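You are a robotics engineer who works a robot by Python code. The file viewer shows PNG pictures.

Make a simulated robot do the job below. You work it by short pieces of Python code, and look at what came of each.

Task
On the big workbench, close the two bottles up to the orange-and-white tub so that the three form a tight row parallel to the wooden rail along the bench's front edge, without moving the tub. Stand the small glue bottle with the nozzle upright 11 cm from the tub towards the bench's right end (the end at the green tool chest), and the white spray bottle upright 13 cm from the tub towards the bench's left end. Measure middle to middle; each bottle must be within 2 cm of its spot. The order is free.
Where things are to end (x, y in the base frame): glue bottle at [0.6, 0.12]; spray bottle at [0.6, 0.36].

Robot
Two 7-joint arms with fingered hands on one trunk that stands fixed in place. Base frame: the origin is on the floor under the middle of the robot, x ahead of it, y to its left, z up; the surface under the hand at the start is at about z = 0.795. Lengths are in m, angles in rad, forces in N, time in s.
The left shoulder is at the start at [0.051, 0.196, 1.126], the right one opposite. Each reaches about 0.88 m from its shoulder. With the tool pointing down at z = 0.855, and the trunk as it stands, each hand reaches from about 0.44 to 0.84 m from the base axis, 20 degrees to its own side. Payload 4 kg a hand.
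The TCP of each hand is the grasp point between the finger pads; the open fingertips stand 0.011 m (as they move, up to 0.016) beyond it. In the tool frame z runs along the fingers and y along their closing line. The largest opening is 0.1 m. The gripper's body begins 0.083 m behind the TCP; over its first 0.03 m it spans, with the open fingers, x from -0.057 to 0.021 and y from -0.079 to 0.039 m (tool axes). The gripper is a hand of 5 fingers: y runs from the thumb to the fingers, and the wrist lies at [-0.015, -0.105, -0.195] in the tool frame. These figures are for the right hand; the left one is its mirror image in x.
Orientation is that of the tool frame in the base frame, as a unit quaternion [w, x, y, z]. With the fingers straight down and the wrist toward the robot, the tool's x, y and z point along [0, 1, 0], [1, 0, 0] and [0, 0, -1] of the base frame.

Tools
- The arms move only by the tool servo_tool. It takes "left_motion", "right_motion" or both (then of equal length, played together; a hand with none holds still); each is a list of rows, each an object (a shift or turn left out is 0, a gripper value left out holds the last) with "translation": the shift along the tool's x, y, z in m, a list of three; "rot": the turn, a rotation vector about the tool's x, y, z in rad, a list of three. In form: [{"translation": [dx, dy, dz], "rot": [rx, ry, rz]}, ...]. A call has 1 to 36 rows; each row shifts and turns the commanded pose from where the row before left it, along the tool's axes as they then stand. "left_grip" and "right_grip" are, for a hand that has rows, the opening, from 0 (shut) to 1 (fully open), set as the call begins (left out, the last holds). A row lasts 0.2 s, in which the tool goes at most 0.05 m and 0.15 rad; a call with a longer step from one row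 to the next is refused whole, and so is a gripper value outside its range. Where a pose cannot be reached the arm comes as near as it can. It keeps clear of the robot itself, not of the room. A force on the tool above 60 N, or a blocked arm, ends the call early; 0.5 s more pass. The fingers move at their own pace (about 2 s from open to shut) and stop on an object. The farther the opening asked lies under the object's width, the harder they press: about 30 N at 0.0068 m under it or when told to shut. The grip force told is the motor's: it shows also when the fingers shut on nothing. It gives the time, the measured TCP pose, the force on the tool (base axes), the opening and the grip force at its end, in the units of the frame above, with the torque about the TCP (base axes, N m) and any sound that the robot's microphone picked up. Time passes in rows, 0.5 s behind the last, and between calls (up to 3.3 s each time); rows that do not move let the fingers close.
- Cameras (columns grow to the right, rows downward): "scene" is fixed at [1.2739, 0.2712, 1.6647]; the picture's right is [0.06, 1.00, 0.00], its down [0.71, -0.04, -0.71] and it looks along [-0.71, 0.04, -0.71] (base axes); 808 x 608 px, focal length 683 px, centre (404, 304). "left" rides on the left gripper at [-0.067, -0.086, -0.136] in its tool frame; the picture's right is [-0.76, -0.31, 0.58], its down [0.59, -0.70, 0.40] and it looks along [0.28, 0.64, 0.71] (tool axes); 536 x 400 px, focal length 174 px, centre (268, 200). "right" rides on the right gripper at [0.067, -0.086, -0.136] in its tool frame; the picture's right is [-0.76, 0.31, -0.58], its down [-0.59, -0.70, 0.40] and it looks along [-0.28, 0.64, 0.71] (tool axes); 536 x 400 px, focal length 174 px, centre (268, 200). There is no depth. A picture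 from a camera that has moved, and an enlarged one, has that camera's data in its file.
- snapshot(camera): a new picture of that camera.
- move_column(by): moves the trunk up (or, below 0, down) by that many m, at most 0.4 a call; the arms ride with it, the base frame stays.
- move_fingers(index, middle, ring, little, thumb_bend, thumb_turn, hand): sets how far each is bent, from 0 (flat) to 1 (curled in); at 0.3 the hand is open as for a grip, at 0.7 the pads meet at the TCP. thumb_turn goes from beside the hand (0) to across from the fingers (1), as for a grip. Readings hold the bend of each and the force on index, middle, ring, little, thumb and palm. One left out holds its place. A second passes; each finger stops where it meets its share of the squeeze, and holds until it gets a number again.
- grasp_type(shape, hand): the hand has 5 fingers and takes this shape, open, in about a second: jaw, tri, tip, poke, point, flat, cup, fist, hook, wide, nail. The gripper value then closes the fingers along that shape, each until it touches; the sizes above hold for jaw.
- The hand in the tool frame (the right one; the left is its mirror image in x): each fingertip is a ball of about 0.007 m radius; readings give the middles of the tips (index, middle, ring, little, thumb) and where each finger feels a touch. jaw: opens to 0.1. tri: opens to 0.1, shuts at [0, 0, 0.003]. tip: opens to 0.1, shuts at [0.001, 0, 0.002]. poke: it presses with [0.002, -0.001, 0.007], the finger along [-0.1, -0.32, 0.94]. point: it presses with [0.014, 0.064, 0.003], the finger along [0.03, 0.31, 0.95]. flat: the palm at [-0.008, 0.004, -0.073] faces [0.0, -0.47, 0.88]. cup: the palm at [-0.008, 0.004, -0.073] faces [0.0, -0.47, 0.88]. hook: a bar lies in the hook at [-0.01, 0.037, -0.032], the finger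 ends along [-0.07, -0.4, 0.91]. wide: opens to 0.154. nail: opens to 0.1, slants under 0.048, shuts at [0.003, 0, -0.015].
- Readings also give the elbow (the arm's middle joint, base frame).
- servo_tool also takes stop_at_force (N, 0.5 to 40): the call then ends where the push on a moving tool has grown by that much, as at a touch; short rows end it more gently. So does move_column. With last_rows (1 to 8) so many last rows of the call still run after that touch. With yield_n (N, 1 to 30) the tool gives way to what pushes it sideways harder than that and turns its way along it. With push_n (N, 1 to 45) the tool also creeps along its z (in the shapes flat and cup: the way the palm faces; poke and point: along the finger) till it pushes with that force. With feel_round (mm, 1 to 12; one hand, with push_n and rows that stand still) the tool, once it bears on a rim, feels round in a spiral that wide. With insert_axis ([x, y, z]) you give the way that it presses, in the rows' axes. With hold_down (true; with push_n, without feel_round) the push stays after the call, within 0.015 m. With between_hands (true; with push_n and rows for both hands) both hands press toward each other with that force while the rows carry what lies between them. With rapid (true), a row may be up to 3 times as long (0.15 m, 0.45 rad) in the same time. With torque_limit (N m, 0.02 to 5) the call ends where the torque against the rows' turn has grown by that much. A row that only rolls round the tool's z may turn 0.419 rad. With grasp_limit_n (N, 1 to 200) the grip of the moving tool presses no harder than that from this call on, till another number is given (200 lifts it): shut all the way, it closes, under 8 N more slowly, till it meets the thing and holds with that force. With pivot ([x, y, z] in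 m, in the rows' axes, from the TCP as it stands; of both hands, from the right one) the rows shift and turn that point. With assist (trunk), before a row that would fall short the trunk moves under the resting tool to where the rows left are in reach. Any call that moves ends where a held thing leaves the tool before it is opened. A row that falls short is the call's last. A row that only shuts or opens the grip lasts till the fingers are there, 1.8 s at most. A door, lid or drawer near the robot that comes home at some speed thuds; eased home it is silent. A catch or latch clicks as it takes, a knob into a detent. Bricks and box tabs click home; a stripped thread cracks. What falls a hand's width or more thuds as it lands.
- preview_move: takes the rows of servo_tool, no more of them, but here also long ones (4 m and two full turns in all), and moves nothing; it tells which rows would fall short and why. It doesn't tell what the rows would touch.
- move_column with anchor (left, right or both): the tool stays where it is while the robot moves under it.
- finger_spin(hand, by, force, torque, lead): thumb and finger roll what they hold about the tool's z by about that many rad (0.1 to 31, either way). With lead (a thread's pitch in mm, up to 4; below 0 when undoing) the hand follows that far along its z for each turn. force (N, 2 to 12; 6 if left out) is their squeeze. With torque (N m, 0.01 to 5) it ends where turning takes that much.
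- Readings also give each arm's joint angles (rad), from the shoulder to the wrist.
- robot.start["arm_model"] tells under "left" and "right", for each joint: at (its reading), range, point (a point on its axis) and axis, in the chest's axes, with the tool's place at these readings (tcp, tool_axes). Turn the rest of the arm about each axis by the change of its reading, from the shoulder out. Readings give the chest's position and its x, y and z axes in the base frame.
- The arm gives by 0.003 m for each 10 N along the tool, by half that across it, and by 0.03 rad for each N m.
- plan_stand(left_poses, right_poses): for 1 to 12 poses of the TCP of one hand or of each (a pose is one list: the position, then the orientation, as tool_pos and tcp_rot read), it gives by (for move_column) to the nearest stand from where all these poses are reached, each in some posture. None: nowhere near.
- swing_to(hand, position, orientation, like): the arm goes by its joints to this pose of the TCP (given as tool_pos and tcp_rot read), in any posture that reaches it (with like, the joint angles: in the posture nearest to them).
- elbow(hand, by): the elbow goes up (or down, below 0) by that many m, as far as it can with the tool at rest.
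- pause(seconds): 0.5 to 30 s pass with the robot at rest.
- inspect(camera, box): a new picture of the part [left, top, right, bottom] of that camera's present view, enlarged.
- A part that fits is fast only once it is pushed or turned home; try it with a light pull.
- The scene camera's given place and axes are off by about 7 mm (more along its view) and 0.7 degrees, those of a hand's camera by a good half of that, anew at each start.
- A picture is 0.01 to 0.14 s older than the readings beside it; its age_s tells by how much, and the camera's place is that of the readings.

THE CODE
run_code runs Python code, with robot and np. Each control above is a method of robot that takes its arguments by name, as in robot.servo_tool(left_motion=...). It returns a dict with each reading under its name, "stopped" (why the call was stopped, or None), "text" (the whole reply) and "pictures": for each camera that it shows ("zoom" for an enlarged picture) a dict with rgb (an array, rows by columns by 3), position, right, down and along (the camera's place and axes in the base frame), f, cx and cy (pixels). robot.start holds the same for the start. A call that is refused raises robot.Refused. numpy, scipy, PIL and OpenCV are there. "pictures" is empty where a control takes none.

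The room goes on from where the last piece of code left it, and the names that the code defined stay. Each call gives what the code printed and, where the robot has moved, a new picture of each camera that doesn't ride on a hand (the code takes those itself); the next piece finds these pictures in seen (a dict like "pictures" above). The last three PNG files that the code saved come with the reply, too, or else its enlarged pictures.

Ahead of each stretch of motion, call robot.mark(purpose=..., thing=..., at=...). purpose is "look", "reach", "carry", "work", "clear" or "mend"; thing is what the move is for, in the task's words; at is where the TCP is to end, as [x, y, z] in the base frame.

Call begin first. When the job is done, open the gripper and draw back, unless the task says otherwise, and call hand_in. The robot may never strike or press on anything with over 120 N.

Request:
begin()

```text
The code runs in /workdir/runs/start0.
clock: 0.0
left_tool_pos: [0.5308, 0.3295, 1.0795]
left_tcp_rot: [0.0, 0.708, 0.707, 0.0]
left_wrist_force: [0.9, 0.6, 0.3]
left_wrist_torque: [0.0, 0.02, -0.03]
left_grip_width: 0.0997
left_grasp_force: 0.1
left_shape: jaw
left_bend: [0.3, 0.3, 0.3, 0.3, 0.3, 0.98]
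left_finger forces: [0.1, 0.0, 0.0, 0.1, 0.0, 0.0]
left_fingertips: [[-0.0059, 0.0554, -0.0003], [0.0107, 0.0575, 0.005], [0.027, 0.0575, 0.0003], [0.0426, 0.0534, -0.0207], [0.0002, -0.0586, 0.0017]]
left_joint angles: [1.08, 0.817, -0.19, 1.92, 0.937, -1.981, 0.415]
left_elbow: [0.2665, 0.4403, 1.0171]
right_tool_pos: [0.6172, -0.0896, 1.0886]
right_tcp_rot: [0.0, 0.707, 0.707, 0.0]
right_wrist_force: [-0.5, 0.5, 0.4]
right_wrist_torque: [-0.02, -0.01, -0.01]
right_grip_width: 0.1001
right_grasp_force: 0.1
right_shape: jaw
right_bend: [0.3, 0.3, 0.3, 0.3, 0.3, 0.98]
right_finger forces: [0.1, 0.0, 0.1, 0.0, 0.0, 0.1]
right_fingertips: [[0.0065, 0.055, 0.0004], [-0.0108, 0.0564, 0.0037], [-0.0282, 0.057, 0.0], [-0.0425, 0.0527, -0.0213], [-0.0006, -0.0577, 0.0028]]
right_joint angles: [1.349, 0.251, -0.557, 1.637, 0.548, -2.009, 0.621]
right_elbow: [0.3778, -0.2677, 1.0437]
trunk travel left (down, up): [-0.325, 0.422]
chest position: [0.0305, -0.0008, 1.1285]
chest axes: [[0.9946, -0.0002, -0.1036], [0.0002, 1.0, -0.0001], [0.1036, 0.0001, 0.9946]]
at 0 s; pictures: scene
```

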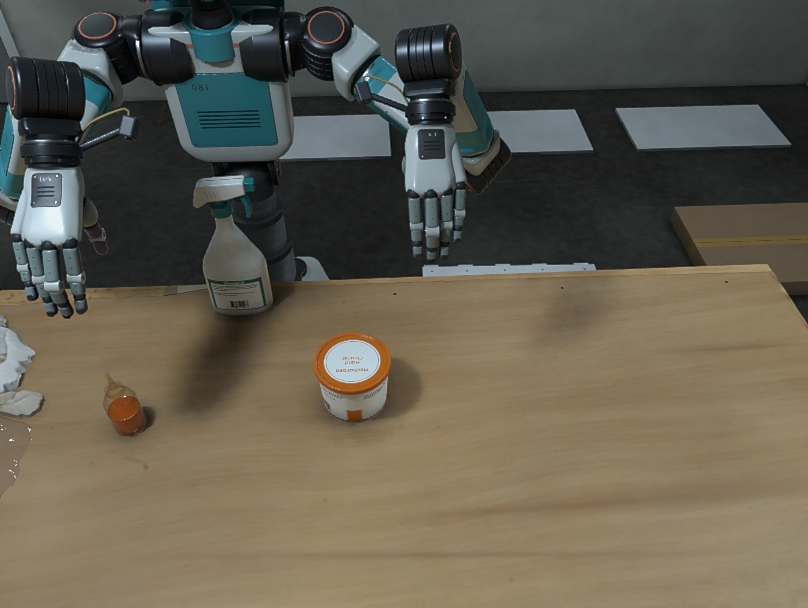

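```python
from PIL import Image
import json
print(robot.start.keys())
print(robot.start["arm_model"])
P=robot.start["pictures"]["scene"]
print({k:v for k,v in P.items() if k!='rgb'})
a=robot.inspect(camera="scene", box=[150,160,330,340]); Image.fromarray(a["pictures"]["zoom"]["rgb"]).save("z1.png")
print(a["text"])
b=robot.inspect(camera="scene", box=[70,350,190,450]); Image.fromarray(b["pictures"]["zoom"]["rgb"]).save("z2.png")
c=robot.inspect(camera="scene", box=[290,320,430,435]); Image.fromarray(c["pictures"]["zoom"]["rgb"]).save("z3.png")
for q in (a,b,c): print({k:(v if k!='rgb' else v.shape) for k,v in q["pictures"]["zoom"].items()})
```

```text
dict_keys(['stopped', 'text', 'clock', 'left_tool_pos', 'left_tcp_rot', 'left_wrist_force', 'left_wrist_torque', 'left_grip_width', 'left_grasp_force', 'left_shape', 'left_bend', 'left_finger forces', 'left_fingertips', 'left_joint angles', 'left_elbow', 'right_tool_pos', 'right_tcp_rot', 'right_wrist_force', 'right_wrist_torque', 'right_grip_width', 'right_grasp_force', 'right_shape', 'right_bend', 'right_finger forces', 'right_fingertips', 'right_joint angles', 'right_elbow', 'trunk travel left (down, up)', 'chest position', 'chest axes', 'pictures', 'arm_model'])
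{'left': {'at': [1.08088, 0.81751, -0.18972, 1.91934, 0.93707, -1.98165, 0.41591], 'range': [[-1.15192, 2.96706], [-0.40143, 2.56563], [-2.56563, 2.56563], [0.03491, 2.51327], [-2.86234, 2.86234], [-2.00713, 2.00713], [-3.00197, 3.00197]], 'point': [[0.0195, 0.1251, 0.0003], [0.0195, 0.1961, 0.0003], [0.0816, 0.2712, -0.0328], [0.2444, 0.4425, -0.0857], [0.3024, 0.4245, 0.001], [0.376, 0.3447, 0.1871], [0.4135, 0.3447, 0.1468]], 'axis': [[0.0, -1.0, -0.0001], [0.4701, -0.0001, 0.8826], [-0.6038, -0.7294, 0.3215], [0.5436, -0.6718, -0.5033], [-0.3418, 0.3704, -0.8637], [-0.2958, -0.9147, -0.2752], [-0.6812, 0.0, 0.7321]], 'slides': [False, False, False, False, False, False, False], 'tcp': [0.5008, 0.3297, 0.0041], 'tool_axes': [[0.0, 1.0, 0.0], [0.9946, 0.0, 0.1034], [0.1034, 0.0, -0.9946]]}, 'right': {'at': [1.34931, 0.25098, -0.55641, 1.63747, 0.54873, -2.0087, 0.62064], 'range': [[-1.15192, 2.96706], [-0.40143, 2.56563], [-2.56563, 2.56563], [0.03491, 2.51327], [-2.86234, 2.86234], [-2.00713, 2.00713], [-3.00197, 3.00197]], 'point': [[0.0195, -0.1253, 0.0003], [0.0195, -0.1963, 0.0002], [0.1168, -0.2219, -0.0216], [0.3534, -0.266, -0.0483], [0.4081, -0.219, 0.0292], [0.462, -0.1055, 0.2042], [0.4995, -0.1055, 0.1639]], 'axis': [[0.0, -1.0, -0.0001], [-0.2192, 0.0001, -0.9757], [0.9451, -0.2483, -0.2123], [-0.09, -0.8226, 0.5615], [0.2504, 0.527, 0.8122], [0.426, -0.8133, 0.3964], [0.6812, 0.0, -0.7321]], 'slides': [False, False, False, False, False, False, False], 'tcp': [0.5868, -0.0905, 0.0212], 'tool_axes': [[-0.0003, 1.0, -0.0003], [0.9946, 0.0003, 0.1035], [0.1035, -0.0003, -0.9946]]}}
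{'position': array([1.2739, 0.2712, 1.6647]), 'right': array([0.0594, 0.9982, 0.    ]), 'down': array([ 0.7056, -0.042 , -0.7073]), 'along': array([-0.7061,  0.042 , -0.7069]), 'f': 683.1, 'cx': 404.0, 'cy': 304.0, 'age_s': 0.103}
3.38 times; it has an f, cx and cy of its own
{'position': array([1.2739, 0.2712, 1.6647]), 'right': array([0.0594, 0.9982, 0.    ]), 'down': array([ 0.7056, -0.042 , -0.7073]), 'along': array([-0.7061,  0.042 , -0.7069]), 'f': 2307.4, 'cx': 958.0, 'cy': 486.4, 'age_s': 0.103, 'rgb': (608, 808, 3)}
{'position': array([1.2739, 0.2712, 1.6647]), 'right': array([0.0594, 0.9982, 0.    ]), 'down': array([ 0.7056, -0.042 , -0.7073]), 'along': array([-0.7061,  0.042 , -0.7069]), 'f': 4153.3, 'cx': 2069.9, 'cy': -279.7, 'age_s': 0.103, 'rgb': (608, 808, 3)}
{'position': array([1.2739, 0.2712, 1.6647]), 'right': array([0.0594, 0.9982, 0.    ]), 'down': array([ 0.7056, -0.042 , -0.7073]), 'along': array([-0.7061,  0.042 , -0.7069]), 'f': 3611.5, 'cx': 636.6, 'cy': -84.6, 'age_s': 0.103, 'rgb': (608, 808, 3)}
at 0 s; pictures: z1.png, z2.png, z3.png
```

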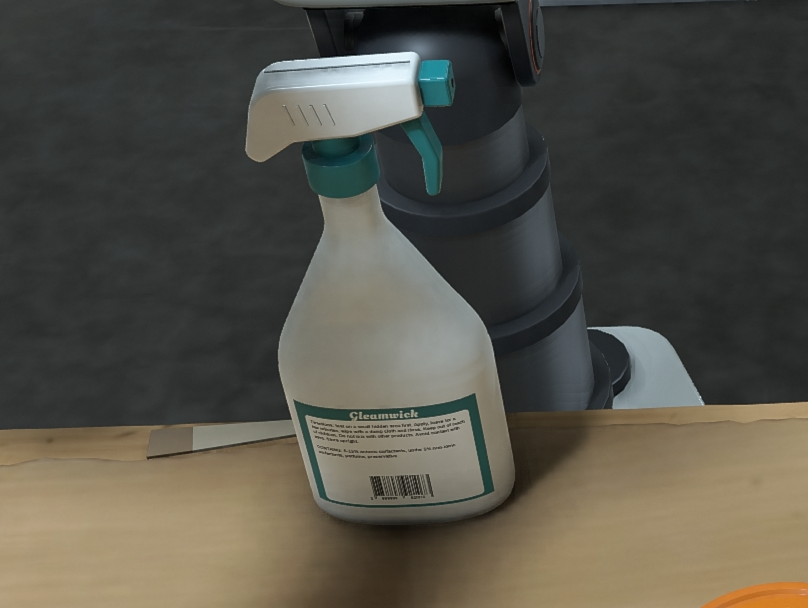

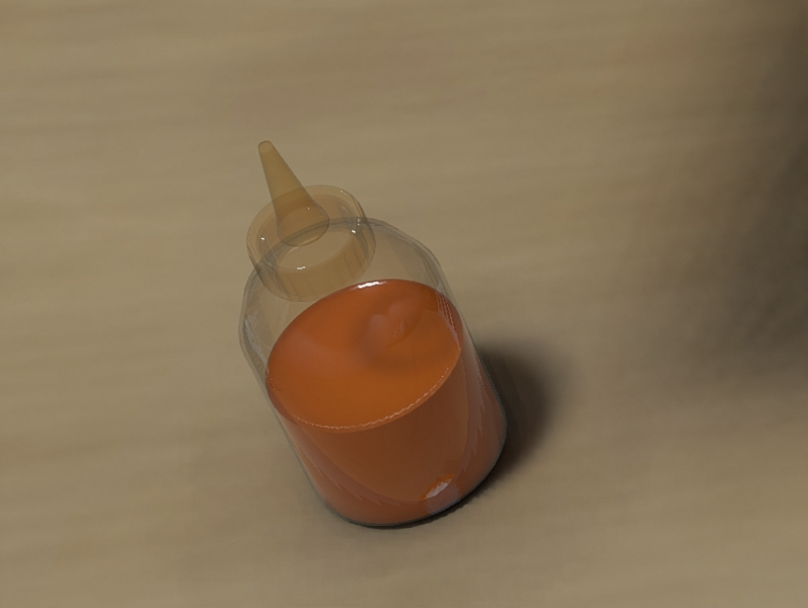

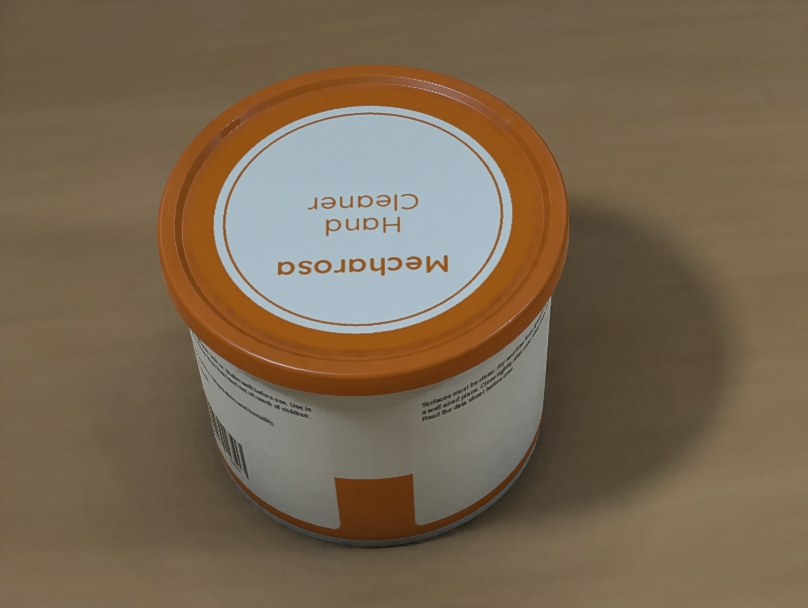

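```python
L0=robot.snapshot(camera="left")["pictures"]["left"]; R0=robot.snapshot(camera="right")["pictures"]["right"]
Image.fromarray(L0["rgb"]).resize((1072,800),Image.LANCZOS).save("l.png"); Image.fromarray(R0["rgb"]).resize((1072,800),Image.LANCZOS).save("r.png")
for q in (L0,R0): print({k:(v if k!='rgb' else v.shape) for k,v in q.items()})
```

```text
{'position': array([0.445 , 0.2626, 1.2152]), 'right': array([-0.3076, -0.7578, -0.5755]), 'down': array([-0.7041,  0.588 , -0.398 ]), 'along': array([ 0.6401,  0.2828, -0.7144]), 'f': 173.8, 'cx': 268.0, 'cy': 200.0, 'age_s': 0.121, 'rgb': (400, 536, 3)}
{'position': array([ 0.531 , -0.0232,  1.2237]), 'right': array([ 0.3072, -0.7566,  0.5772]), 'down': array([-0.703 , -0.5893, -0.3983]), 'along': array([ 0.6414, -0.2834, -0.7129]), 'f': 173.8, 'cx': 268.0, 'cy': 200.0, 'age_s': 0.116, 'rgb': (400, 536, 3)}
at 0 s; pictures: l.png, r.png
```

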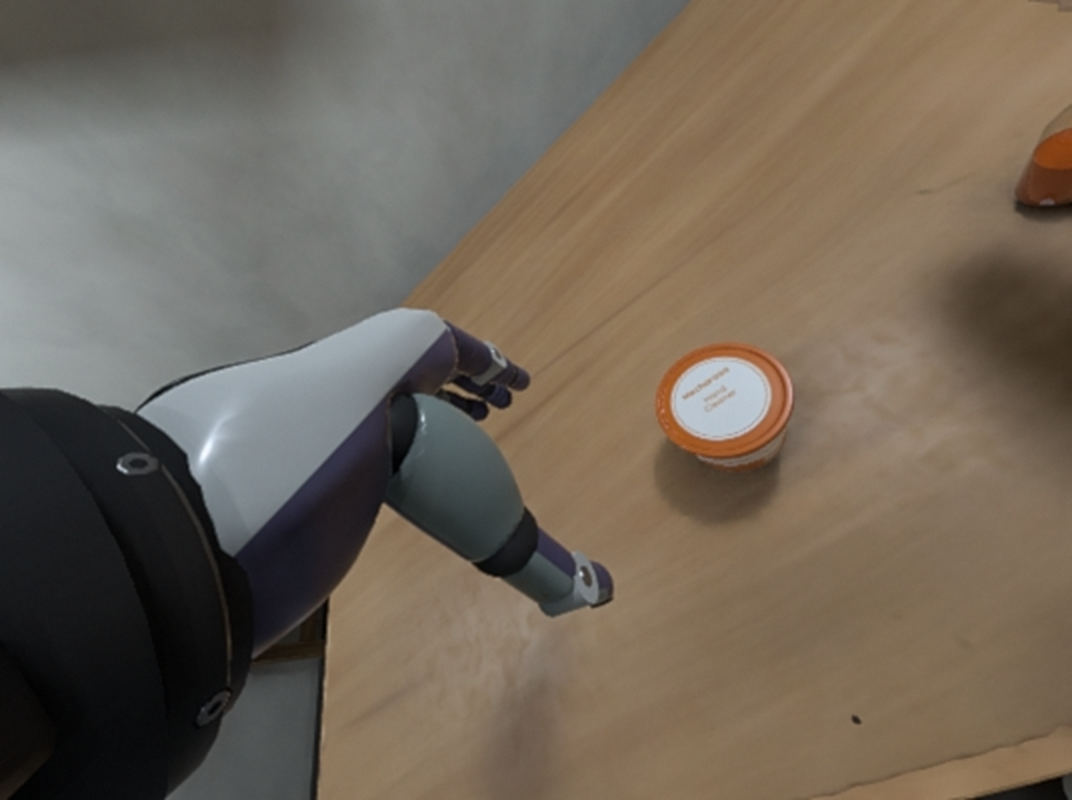

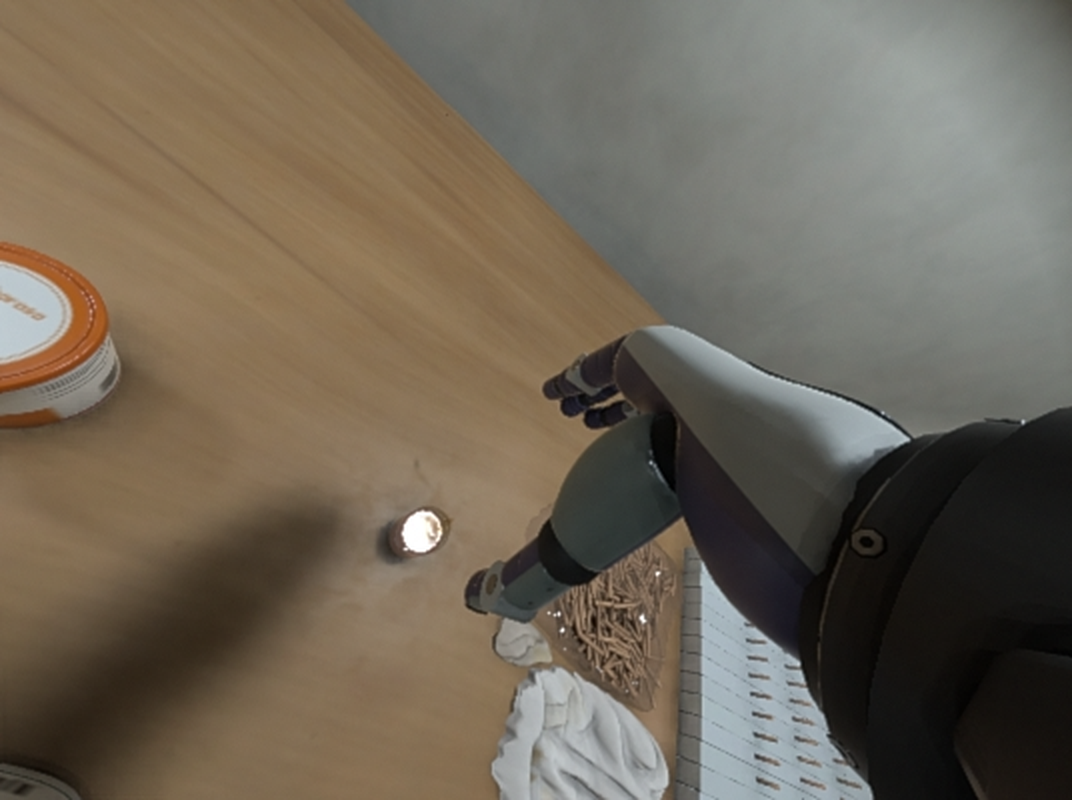

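```python
Z1=a["pictures"]["zoom"];Z2=b["pictures"]["zoom"];Z3=c["pictures"]["zoom"]
def ray(C,u,v):
    d=C['along']+C['right']*(u-C['cx'])/C['f']+C['down']*(v-C['cy'])/C['f']; return np.array(C['position']),d/np.linalg.norm(d)
def bp(C,u,v,z=0.795):
    o,d=ray(C,u,v); return o+d*(z-o[2])/d[2]
def bpx(C,u,v,x):
    o,d=ray(C,u,v); return o+d*(x-o[0])/d[0]
def proj(C,p):
    q=np.array(p)-C['position']; w=q@C['along']; return np.array([C['cx']+C['f']*(q@C['right'])/w, C['cy']+C['f']*(q@C['down'])/w])
def tri(*rs):
    A=np.zeros((3,3));B=np.zeros(3)
    for o,d in rs:
        M=np.eye(3)-np.outer(d,d);A+=M;B+=M@o
    p=np.linalg.solve(A,B); return p,[np.linalg.norm((np.eye(3)-np.outer(d,d))@(p-o)) for o,d in rs]
np.set_printoptions(precision=4,suppress=True)
print('tub lid',tri(ray(Z3,363,218),ray(L0,721/2,397/2)))
print('tub bottom front',bp(Z3,385,547), 'sides', bp(Z3,228,465),bp(Z3,541,435))
print('glue base front',bp(Z2,395,527),bp(Z2,507,425),bp(Z2,322,495))
print('glue tip',tri(ray(Z2,265,143),ray(R0,452/2,521/2)))
print('spray base',bp(Z1,415,527),bp(Z1,322,512),bp(Z1,512,495))
print('rail',bp(P,0,291),bp(P,400,278),bp(P,768,265), bp(P,0,304),bp(P,400,285))
print('dot',tri(ray(P,395,294),ray(L0,856/2,719/2)))
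print('scratch',tri(ray(P,146,466),ray(R0,417/2,464/2),ray(L0,925/2,191/2)))
for nm,cam,box in [('y1','right',[170,220,260,290]),('y2','left',[310,160,420,250]),('y3','left',[456,40,536,120])]:
    q=robot.inspect(camera=cam,box=box)["pictures"]["zoom"]; globals()[nm]=q; Image.fromarray(q['rgb']).save(nm+'.png')
```

```text
tub lid (array([0.6047, 0.2271, 0.8787]), [np.float64(0.006010709778512351), np.float64(0.00601070977851244)])
tub bottom front [0.6594 0.2347 0.795 ] sides [0.6275 0.1886 0.795 ] [0.622  0.2815 0.795 ]
glue base front [ 0.663  -0.1086  0.795 ] [ 0.6337 -0.0872  0.795 ] [ 0.6524 -0.1289  0.795 ]
glue tip (array([ 0.6326, -0.117 ,  0.9086]), [np.float64(0.003336314983020634), np.float64(0.0033363149830207156)])
spray base [0.4183 0.0371 0.795 ] [ 0.4043 -0.013   0.795 ] [0.3976 0.086  0.795 ]
rail [ 0.3274 -0.4155  0.795 ] [0.336  0.3195 0.795 ] [0.3413 1.0232 0.795 ] [ 0.362  -0.4034  0.795 ] [0.355  0.3184 0.795 ]
dot (array([0.367 , 0.3023, 0.7832]), [np.float64(0.006191145632924755), np.float64(0.006191145632924719)])
scratch (array([ 0.7122, -0.0788,  0.793 ]), [np.float64(0.005821912377488925), np.float64(0.003944665338294067), np.float64(0.004612263019764555)])
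at 0 s; pictures: y1.png, y2.png, y3.png
```

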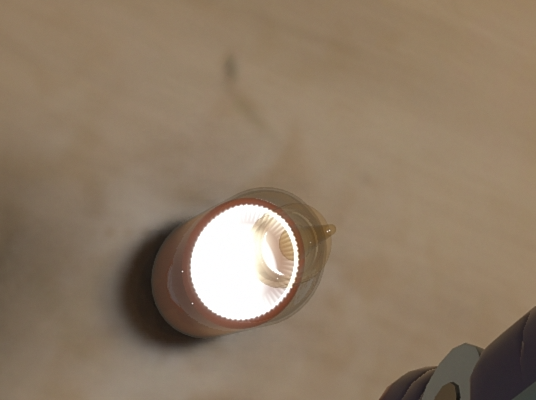

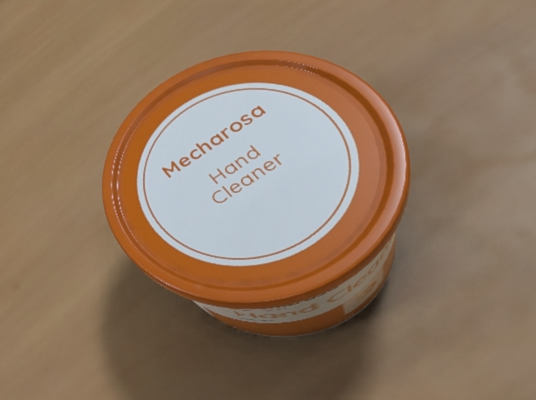

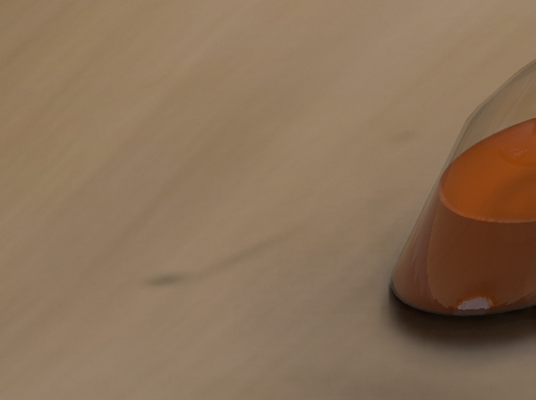

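```python
from scipy.spatial.transform import Rotation as Rot
import cv2
def Rq(q): return Rot.from_quat([q[1],q[2],q[3],q[0]]).as_matrix()
S=robot.start
def tips(S,h):
    R=Rq(S[h+'_tcp_rot']); return np.array(S[h+'_tool_pos'])+np.array(S[h+'_fingertips'])@R.T
def draw(C,pts,name,rad=None):
    im=C['rgb'].copy()
    for p in pts:
        u=proj(C,p); r=3 if rad is None else int(rad*C['f']/((p-C['position'])@C['along']))
        cv2.circle(im,(int(round(u[0])),int(round(u[1]))),r,(255,0,0),1)
    Image.fromarray(im).save(name)
H1=robot.inspect(camera='scene',box=[380,180,500,270])["pictures"]["zoom"]
H2=robot.inspect(camera='scene',box=[0,220,140,325])["pictures"]["zoom"]
draw(H1,tips(S,'left'),'h1.png',0.007);draw(H2,tips(S,'right'),'h2.png',0.007)
print([proj(H1,p) for p in tips(S,'left')]);print([proj(H2,p) for p in tips(S,'right')])
H3=robot.inspect(camera='right',box=[0,320,107,400])["pictures"]["zoom"];Image.fromarray(H3['rgb']).save('h3.png')
```

```text
[array([219.6664, 459.5395]), array([304.395 , 483.9102]), array([387.8337, 462.5038]), array([469.9421, 362.7637]), array([212.3771, 120.1779])]
[array([453.7698, 476.5384]), array([372.3706, 496.055 ]), array([279.3864, 489.0205]), array([175.6285, 403.0205]), array([562.5453, 137.1955])]
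at 0 s; pictures: h1.png, h2.png, h3.png
```

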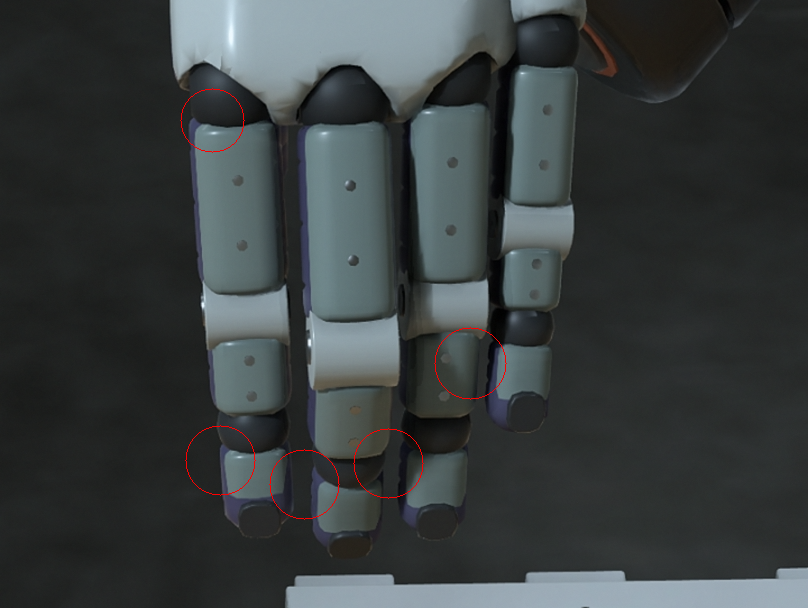

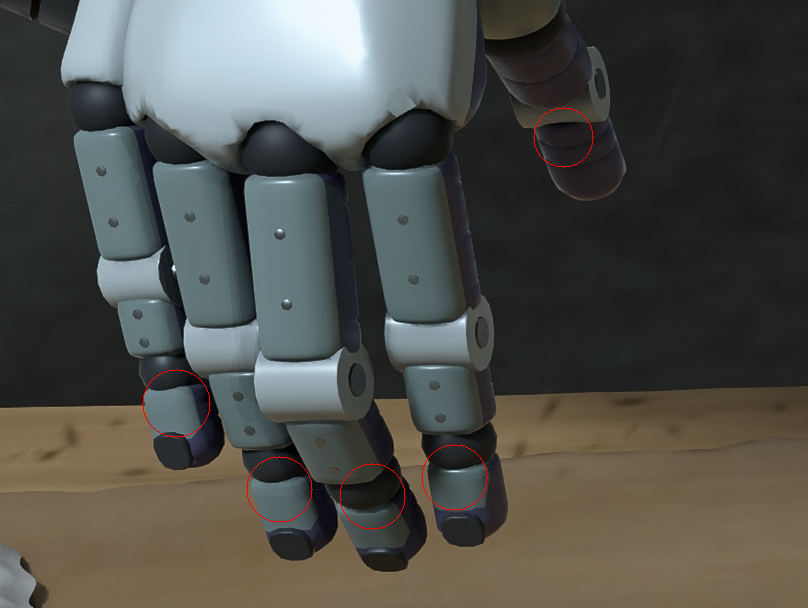

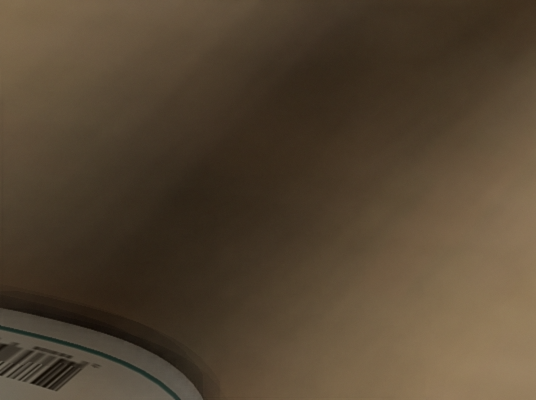

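```python
H4=robot.inspect(camera='left',box=[190,160,360,320])["pictures"]["zoom"];draw(H4,tips(S,'left'),'h4.png',0.007)
H5=robot.inspect(camera='right',box=[200,160,370,320])["pictures"]["zoom"];draw(H5,tips(S,'right'),'h5.png',0.007)
print([proj(H4,p) for p in tips(S,'left')]);print([proj(H5,p) for p in tips(S,'right')])
H6=robot.inspect(camera='scene',box=[110,420,200,490])["pictures"]["zoom"];Image.fromarray(H6['rgb']).save('h6.png')
```

```text
[array([225.6757,  79.3699]), array([206.1632, 101.3622]), array([176.0428, 116.8786]), array([122.5062, 125.9068]), array([314.4171, 342.2816])]
[array([247.8197,  78.7264]), array([270.7339, 101.0852]), array([301.4683, 117.9655]), array([353.8064, 125.6157]), array([160.9275, 338.3534])]
at 0 s; pictures: h4.png, h5.png, h6.png
```

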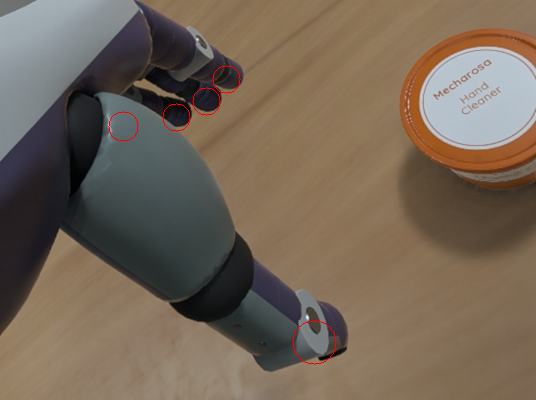

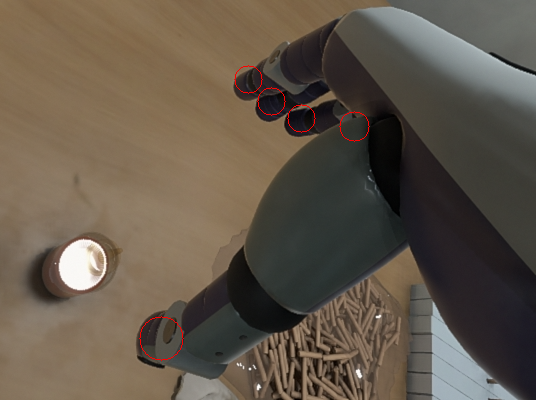

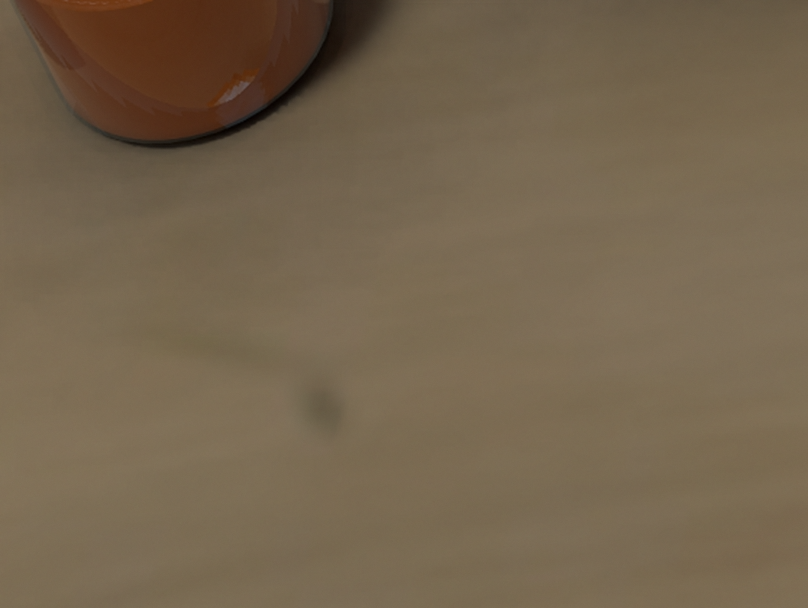

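```python
from scipy.optimize import least_squares
def corr(C,x):
    # x: 3 shift, 3 rot in camera axes
    A=np.array([C['right'],C['down'],C['along']]).T
    A2=A@Rot.from_rotvec(x[3:6]).as_matrix()
    D=dict(C); D['position']=np.array(C['position'])+A@x[:3]; D['right'],D['down'],D['along']=A2.T
    return D
tl,tr=tips(S,'left'),tips(S,'right')
known=[('s',H1,tl[0],(256,503),7),('s',H1,tl[1],(347,526),7),('s',H1,tl[2],(433,507),7),('s',H1,tl[3],(518,398),7),
('s',H2,tr[0],(470,512),7),('s',H2,tr[1],(388,537),7),('s',H2,tr[2],(299,525),7),('s',H2,tr[3],(186,436),7),('s',H2,tr[4],(590,169),7),
('l',H4,tl[0],(229,76),3),('l',H4,tl[1],(207,99),3),('l',H4,tl[2],(177,115),3),('l',H4,tl[4],(325,332),6),
('r',H5,tr[0],(246,85),3),('r',H5,tr[1],(269,106),3),('r',H5,tr[2],(299,122),3),('r',H5,tr[4],(158,340),6)]
feats={'lid':[('s',Z3,(363,217),2),('l',y2,(250,170),2.5)],
'scr':[('s',H6,(321,407),6),('l',y3,(163,280),4),('r',y1,(230,67),3)],
'dot':[('s',P,(395,294),0.7),('l',L0,(428,359.5),0.7)],
'gtip':[('s',Z2,(265,144),2),('r',y1,(332,230),2)]}
f0={'lid':[.6,.23,.88],'scr':[.71,-.08,.795],'dot':[.36,.3,.795],'gtip':[.63,-.117,.91]}
idx={'s':0,'l':6,'r':12}
def res(x):
    r=[]
    r+=list(x[0:3]/np.array([.005,.005,.01]))+list(x[3:6]/.009)
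    for o in (6,12): r+=list(x[o:o+3]/.003)+list(x[o+3:o+6]/.005)
    for cm,C,p,uv,s in known: r+=list((proj(corr(C,x[idx[cm]:idx[cm]+6]),p)-uv)/s)
    for i,k in enumerate(feats):
        p=x[18+3*i:21+3*i]
        for cm,C,uv,s in feats[k]: r+=list((proj(corr(C,x[idx[cm]:idx[cm]+6]),p)-uv)/s)
        if k in('scr','dot'): r.append((p[2]-0.795)/0.003)
        if k=='lid': r+=list((p[:2]-[.6,.23])/.004)
    return np.array(r)
x0=np.concatenate([np.zeros(18)]+[f0[k] for k in feats])
sol=least_squares(res,x0);X=sol.x;print(X[:18].reshape(3,6),X[18:].reshape(-1,3),sol.fun.round(1))
cs=lambda C:corr(C,X[0:6]);cl=lambda C:corr(C,X[6:12]);cr=lambda C:corr(C,X[12:18])
print('tub bottom front',bp(cs(Z3),385,547), 'sides', bp(cs(Z3),228,465),bp(cs(Z3),541,435))
print('glue base front',bp(cs(Z2),395,527),bp(cs(Z2),507,425),bp(cs(Z2),322,495))
print('spray base',bp(cs(Z1),415,527),bp(cs(Z1),322,512),bp(cs(Z1),512,495))
print('spray base r',[bp(cr(H3),*u) for u in [(0,308),(80,323),(140,348),(185,378),(203,398)]])
print('rail',[bp(cs(P),*u) for u in [(0,291),(400,278),(768,265),(0,304),(400,285)]])
```

```text
[[-0.0005 -0.0062  0.0103  0.0026 -0.0084 -0.0025]
 [-0.0022  0.0019 -0.0008 -0.0001  0.0037  0.0049]
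 [ 0.0008 -0.0021 -0.0022  0.0013 -0.0021  0.0013]] [[ 0.5985  0.2249  0.886 ]
 [ 0.7088 -0.0778  0.7981]
 [ 0.3669  0.2982  0.7967]
 [ 0.6317 -0.1155  0.9197]] [-0.1 -1.2  1.   0.3 -0.9 -0.3 -0.7  0.6 -0.3 -0.   0.7  1.   0.3 -0.7
 -0.7  0.3 -0.4  0.3  0.9 -0.5  0.1 -0.3 -0.1 -0.6 -0.3  0.6  0.4  0.
  0.4 -0.8 -0.2 -0.1  1.   0.3 -0.7 -0.2 -0.1 -0.2  0.7 -0.5  0.7 -0.6
 -0.7  0.4  0.2 -0.4  0.2 -0.1  0.3  0.1  0.4  0.3 -1.  -0.1 -1.6  1.2
 -0.4 -1.3  0.7  0.8  0.9 -0.4 -0.1  0.   1.   0.3  0.4  0.3 -0.   0.6
 -0.2 -0.  -0.3 -0.1]
tub bottom front [0.6463 0.2267 0.795 ] sides [0.6145 0.1804 0.795 ] [0.6086 0.2731 0.795 ]
glue base front [ 0.6516 -0.1167  0.795 ] [ 0.6221 -0.0955  0.795 ] [ 0.641  -0.1372  0.795 ]
spray base [0.4056 0.0271 0.795 ] [ 0.3917 -0.0233  0.795 ] [0.3846 0.0759 0.795 ]
spray base r [array([0.4101, 0.0363, 0.795 ]), array([0.4108, 0.0202, 0.795 ]), array([0.4093, 0.0054, 0.795 ]), array([ 0.4064, -0.0077,  0.795 ]), array([ 0.4041, -0.0142,  0.795 ])]
rail [array([ 0.3159, -0.4281,  0.795 ]), array([0.322 , 0.3089, 0.795 ]), array([0.3249, 1.0099, 0.795 ]), array([ 0.3506, -0.4156,  0.795 ]), array([0.3411, 0.308 , 0.795 ])]
at 0 s; pictures: none, as the robot has not moved
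```

```python
C=cs(Z1)
for nm,uv in dict(headtopL=(268,66),headtopR=(418,57),nozzle=(452,82),back=(248,150),trig=(434,193),collL=(304,160),collR=(378,155),collbL=(309,183),collbR=(380,178),neckL=(320,200),neckR=(379,195),neck2L=(324,225),neck2R=(385,218),shL=(279,345),shR=(492,335),baseL=(316,495),baseR=(514,480)).items():
    print(nm,bpx(C,*uv,0.382))
def circ(c,r,z,n=60,ry=None):
    t=np.linspace(0,2*np.pi,n); ry=ry or r
    return np.c_[c[0]+r*np.cos(t),c[1]+ry*np.sin(t),np.full(n,z)]
def over(C,curves,name=None,im=None):
    im=C['rgb'].copy() if im is None else im
    for cu in curves:
        u=np.array([proj(C,p) for p in cu]); cv2.polylines(im,[(u*16).astype(np.int32)],False,(0,255,0),1,cv2.LINE_AA,4)
    if name: Image.fromarray(im).save(name)
    return im
g=(0.630,-0.1155)
gl=lambda g,z0=0.795:[circ(g,.0225,z0+.002),circ(g,.0235,z0+.045),circ(g,.0235,z0+.068),circ(g,.0145,z0+.083),circ(g,.0145,z0+.094),circ(g,.002,z0+.124)]
over(cs(Z2),gl(g),'o1.png');over(cr(y1),gl(g),'o2.png')
s=(0.382,0.026)
over(cs(Z1),[circ(s,.027,.797,ry=.051),circ(s,.028,.90,ry=.053),circ(s,.015,.985),circ(s,.018,1.01)],'o3.png')
```

```text
headtopL [0.382  0.0052 1.0682]
headtopR [0.382  0.0722 1.0704]
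nozzle [0.382  0.0852 1.0564]
back [ 0.382  -0.0137  1.0227]
trig [0.382  0.0669 0.9943]
collL [0.382  0.0106 1.016 ]
collR [0.382  0.0449 1.0174]
collbL [0.382  0.0102 1.0027]
collbR [0.382  0.0434 1.0041]
neckL [0.382  0.0133 0.9926]
neckR [0.382  0.0412 0.9943]
neck2L [0.382  0.0123 0.9777]
neck2R [0.382  0.0416 0.9806]
shL [ 0.382  -0.0245  0.9037]
shR [0.382  0.0811 0.9051]
baseL [ 0.382  -0.0272  0.7982]
baseR [0.382  0.0779 0.8036]
at 0 s; pictures: o1.png, o2.png, o3.png
```

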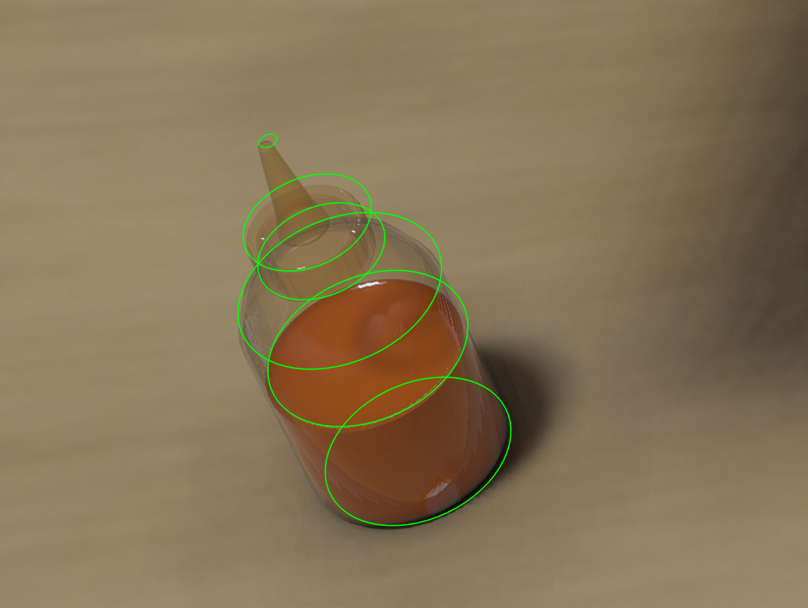

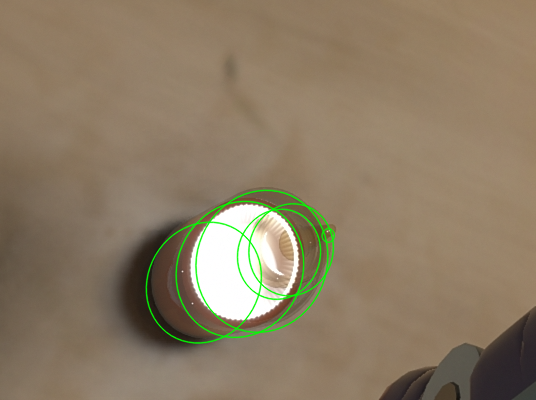

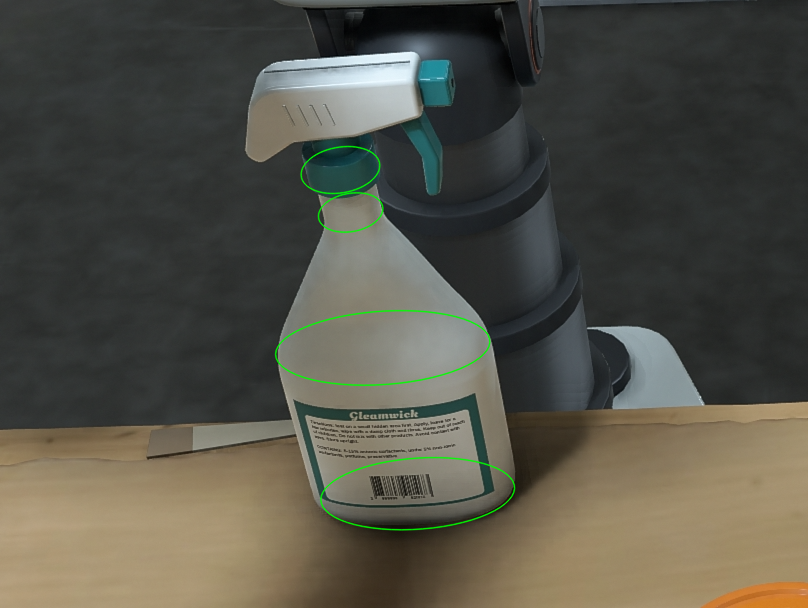

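```python
from scipy.spatial.transform import Slerp
def qR(R):
    q=Rot.from_matrix(R).as_quat(); return [q[3],q[0],q[1],q[2]]
def side(h,tilt,yaw=0):
    t=np.radians(tilt); sg=-1 if h=='left' else 1
    z=np.array([0,sg*np.cos(t),-np.sin(t)]); y=np.array([1.,0,0]); x=np.cross(y,z)
    return Rot.from_euler('z',yaw,degrees=True).as_matrix()@np.c_[x,y,z]
def rows_of(p0,R0,poses):
    out=[];p,R=np.array(p0),R0
    for q,Q in poses:
        out.append({'translation':(R.T@(np.array(q)-p)).tolist(),'rot':Rot.from_matrix(R.T@Q).as_rotvec().tolist()}); p,R=np.array(q),Q
    return out
def bez(ctrl,t):
    c=[np.array(x,float) for x in ctrl]
    while len(c)>1: c=[(1-t)*c[i]+t*c[i+1] for i in range(len(c)-1)]
    return c[0]
def path(ctrl,R0,R1,n,rend=1.0,ease=0.7):
    ts=np.linspace(0,1,400); pts=np.array([bez(ctrl,t) for t in ts]); s=np.r_[0,np.cumsum(np.linalg.norm(np.diff(pts,axis=0),axis=1))]
    sl=Slerp([0,1],Rot.from_matrix([R0,R1])); out=[]
    for i in range(1,n+1):
        u=i/n; e=(1-ease)*u+ease*(3*u*u-2*u**3)
        t=np.interp(e*s[-1],s,ts) if s[-1]>1e-9 else e
        ur=min(1,u/rend); er=(1-ease)*ur+ease*(3*ur*ur-2*ur**3)
        out.append((bez(ctrl,t),sl(er).as_matrix()))
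    return out
def pose(S,h): return np.array(S[h+'_tool_pos']),Rq(S[h+'_tcp_rot'])
def chk(rows): print('rows',len(rows),'max step',max(np.linalg.norm(r['translation']) for r in rows).round(4),max(np.linalg.norm(r['rot']) for r in rows).round(3))
p0,Rl0=pose(S,'left'); RL=side('left',15)
gp=np.array([0.382,0.030,0.882]); pre=gp-RL[:,2]*0.105
pa=path([p0,[0.42,0.28,0.98],pre-RL[:,2]*0.06,pre],Rl0,RL,13)
pb=path([pre,gp],RL,RL,4)
pc=path([gp,gp+[0,0,.06],[0.40,0.40,0.93],[0.59,0.39,0.93],[0.6,0.362,0.885]],RL,RL,18)
r=rows_of(p0,Rl0,pa+pb+pc);chk(r)
print(robot.preview_move(left_motion=r)['text'])
print(robot.preview_move(left_motion=r[:17]))
q=robot.inspect(camera='scene',box=[150,260,290,330])["pictures"]["zoom"];Image.fromarray(q['rgb']).save('q.png')
```

```text
rows 35 max step 0.0352 0.136
every row is in reach
left fingertips at the last pose, as now bent (base frame): [[0.654, 0.361, 0.891], [0.656, 0.362, 0.874], [0.657, 0.37, 0.859], [0.652, 0.394, 0.85], [0.541, 0.36, 0.885]]
{'stopped': None, 'text': 'every row is in reach\nleft fingertips at the last pose, as now bent (base frame): [[0.437, 0.029, 0.888], [0.439, 0.029, 0.871], [0.44, 0.037, 0.856], [0.435, 0.062, 0.847], [0.324, 0.027, 0.882]]', 'every row is in reach': '', 'left fingertips at the last pose, as now bent (base frame)': [[0.437, 0.029, 0.888], [0.439, 0.029, 0.871], [0.44, 0.037, 0.856], [0.435, 0.062, 0.847], [0.324, 0.027, 0.882]], 'pictures': {}}
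at 0 s; pictures: scene, q.png
```

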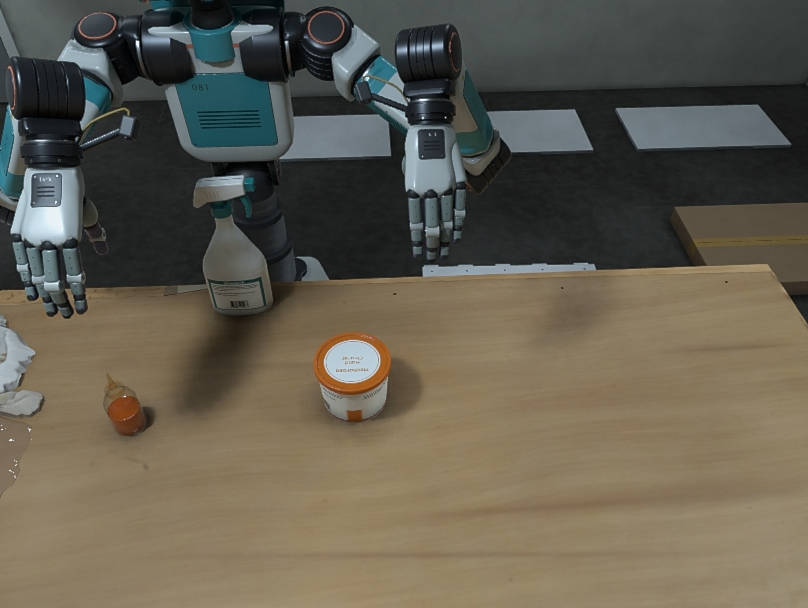

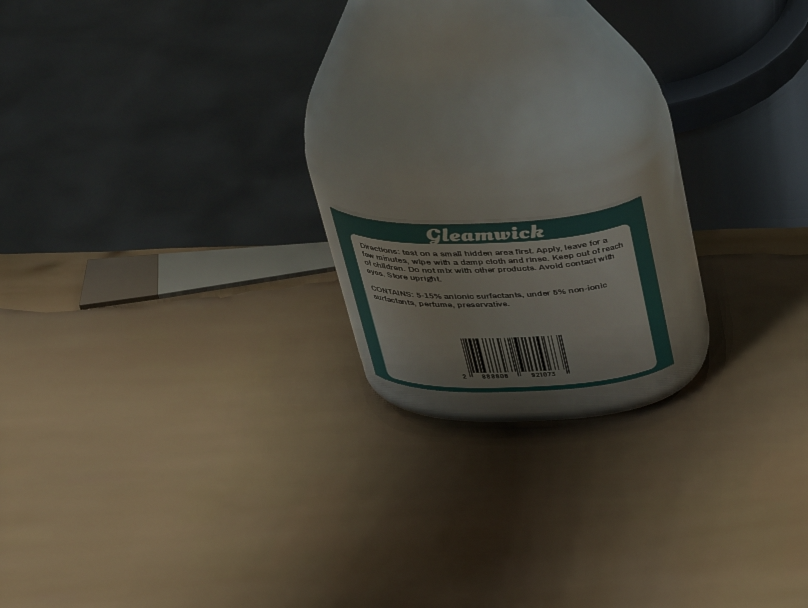

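```python
def show(o,h):
    print(o['stopped'],{k:o[k] for k in o if k.startswith(h+'_') or k in('clock','chest position')})
    if 'sound' in o['text'].lower() or 'hear' in o['text'].lower(): print(o['text'])
robot.mark(purpose='reach',thing='white spray bottle',at=gp.tolist())
o=robot.servo_tool(left_motion=rows_of(p0,Rl0,pa),left_grip=1.0); print(o['text'])
L1=robot.snapshot(camera='left')['pictures']['left']
L1z=robot.inspect(camera='left',box=[160,50,536,330])['pictures']['zoom']
sp=lambda s,z0=0.795:[circ(s,.027,z0+.002,ry=.051),circ(s,.028,z0+.105,ry=.053),circ(s,.015,z0+.19),circ(s,.018,z0+.215)]
im=over(cl(L1),sp((0.382,0.027)));Image.fromarray(im).resize((1072,800),Image.LANCZOS).save('l.png')
```

```text
clock: 3.1
left_tool_pos: [0.3844, 0.1322, 0.9102]
left_tcp_rot: [0.43, 0.561, 0.563, -0.429]
left_wrist_force: [-0.5, 0.5, 0.7]
left_wrist_torque: [0.0, 0.01, 0.0]
left_grip_width: 0.0997
left_grasp_force: 0.1
left_shape: jaw
left_bend: [0.3, 0.3, 0.3, 0.3, 0.3, 0.98]
left_finger forces: [0.1, 0.1, 0.0, 0.1, 0.0, 0.0]
left_fingertips: [[-0.0059, 0.0554, -0.0003], [0.0107, 0.0575, 0.005], [0.027, 0.0575, 0.0003], [0.0426, 0.0534, -0.0207], [0.0002, -0.0586, 0.0017]]
left_joint angles: [-0.136, 0.229, 0.351, 2.337, 1.414, -1.244, 0.565]
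left_elbow: [0.0002, 0.2863, 0.7948]
right_tool_pos: [0.6171, -0.0896, 1.0889]
right_tcp_rot: [0.0, 0.707, 0.707, 0.0]
right_wrist_force: [0.2, 0.1, 0.4]
right_wrist_torque: [-0.04, -0.03, 0.0]
right_grip_width: 0.1001
right_grasp_force: 0.1
right_shape: jaw
right_bend: [0.3, 0.3, 0.3, 0.3, 0.3, 0.98]
right_finger forces: [0.1, 0.0, 0.1, 0.0, 0.0, 0.0]
right_fingertips: [[0.0065, 0.055, 0.0004], [-0.0108, 0.0564, 0.0037], [-0.0282, 0.057, 0.0], [-0.0425, 0.0527, -0.0213], [-0.0006, -0.0577, 0.0028]]
right_joint angles: [1.349, 0.251, -0.557, 1.637, 0.548, -2.009, 0.62]
right_elbow: [0.3771, -0.2634, 1.0422]
left joints allow a turn about the tool's z of: [3.491, -3.142]
trunk travel left (down, up): [-0.325, 0.422]
chest position: [0.0305, -0.0008, 1.1286]
chest axes: [[0.9946, -0.0003, -0.1035], [0.0003, 1.0, -0.0002], [0.1035, 0.0001, 0.9946]]
at 3 s; pictures: scene, l.png
```

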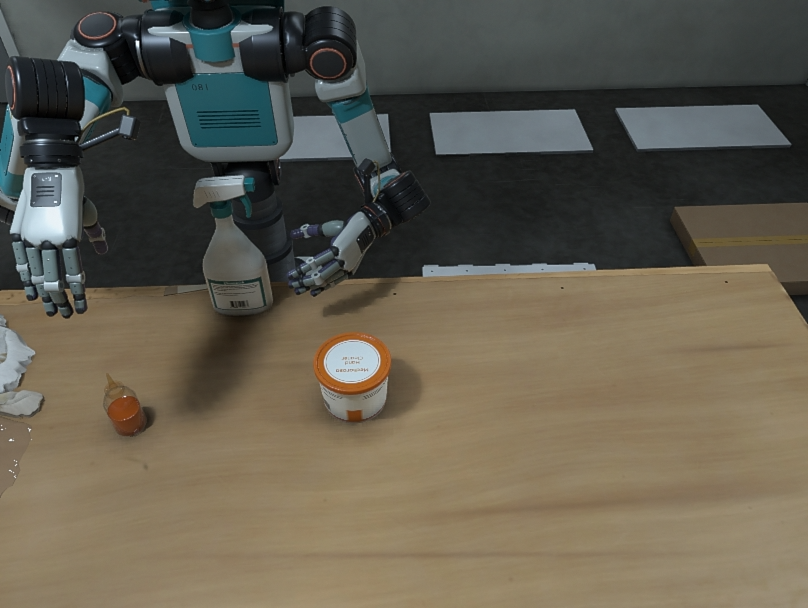

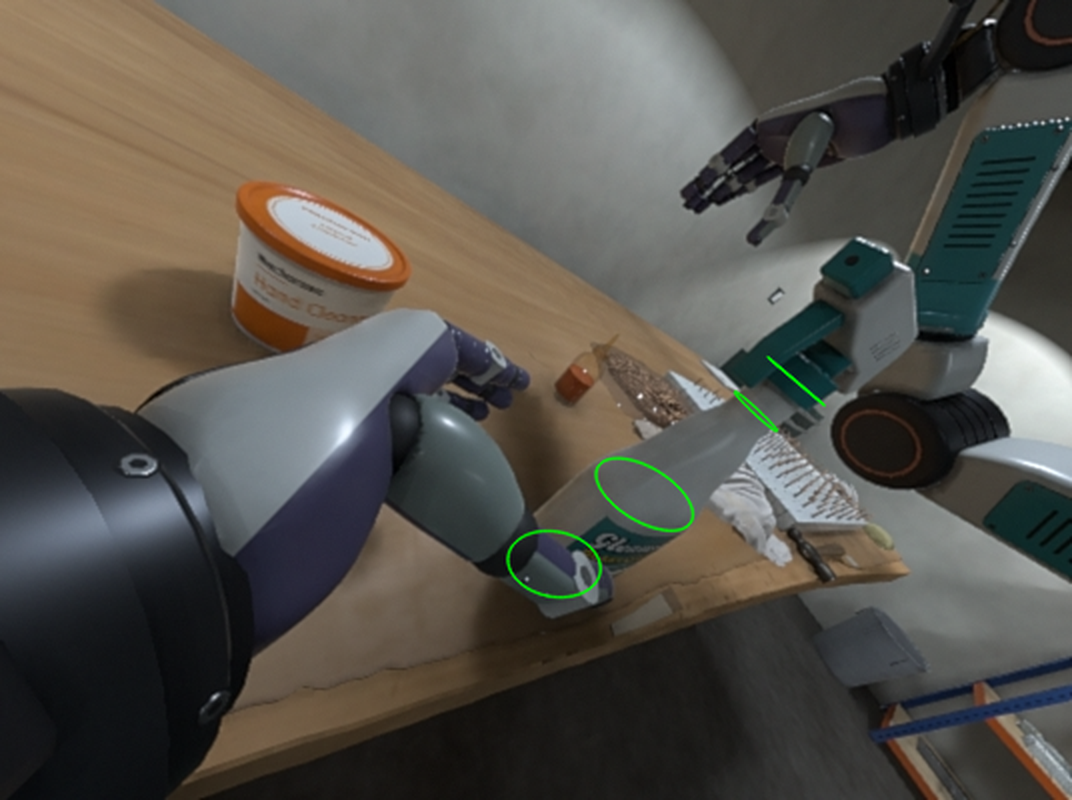

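```python
N1=robot.inspect(camera='left',box=[340,105,480,235])['pictures']['zoom'];Image.fromarray(N1['rgb']).save('n1.png')
N2=robot.inspect(camera='scene',box=[180,165,270,235])['pictures']['zoom'];Image.fromarray(N2['rgb']).save('n2.png')
N3=robot.inspect(camera='left',box=[240,190,400,320])['pictures']['zoom'];over(cl(N3),sp((0.378,0.027)),'n3.png')
print(tri(ray(cs(Z1),452,82),ray(cl(L1),426,130.5)))
print('glue tip',tri(ray(cs(Z2),265,144),ray(cl(L1),615/2,336/2),ray(cr(y1),332,230)))
print('lid',tri(ray(cs(Z3),363,217),ray(cl(L1),328/2,231/2),ray(cl(y2),250,170)))
```

```text
(array([0.3813, 0.085 , 1.0543]), [np.float64(0.0013545121098796587), np.float64(0.001354512109879625)])
glue tip (array([ 0.6324, -0.1155,  0.9141]), [np.float64(0.004392868972376714), np.float64(0.005297936040775022), np.float64(0.0021107532293629704)])
lid (array([0.5985, 0.2274, 0.8858]), [np.float64(0.0018825433552571217), np.float64(0.006199046531442037), np.float64(0.004319598915583525)])
at 3 s; pictures: n1.png, n2.png, n3.png
```

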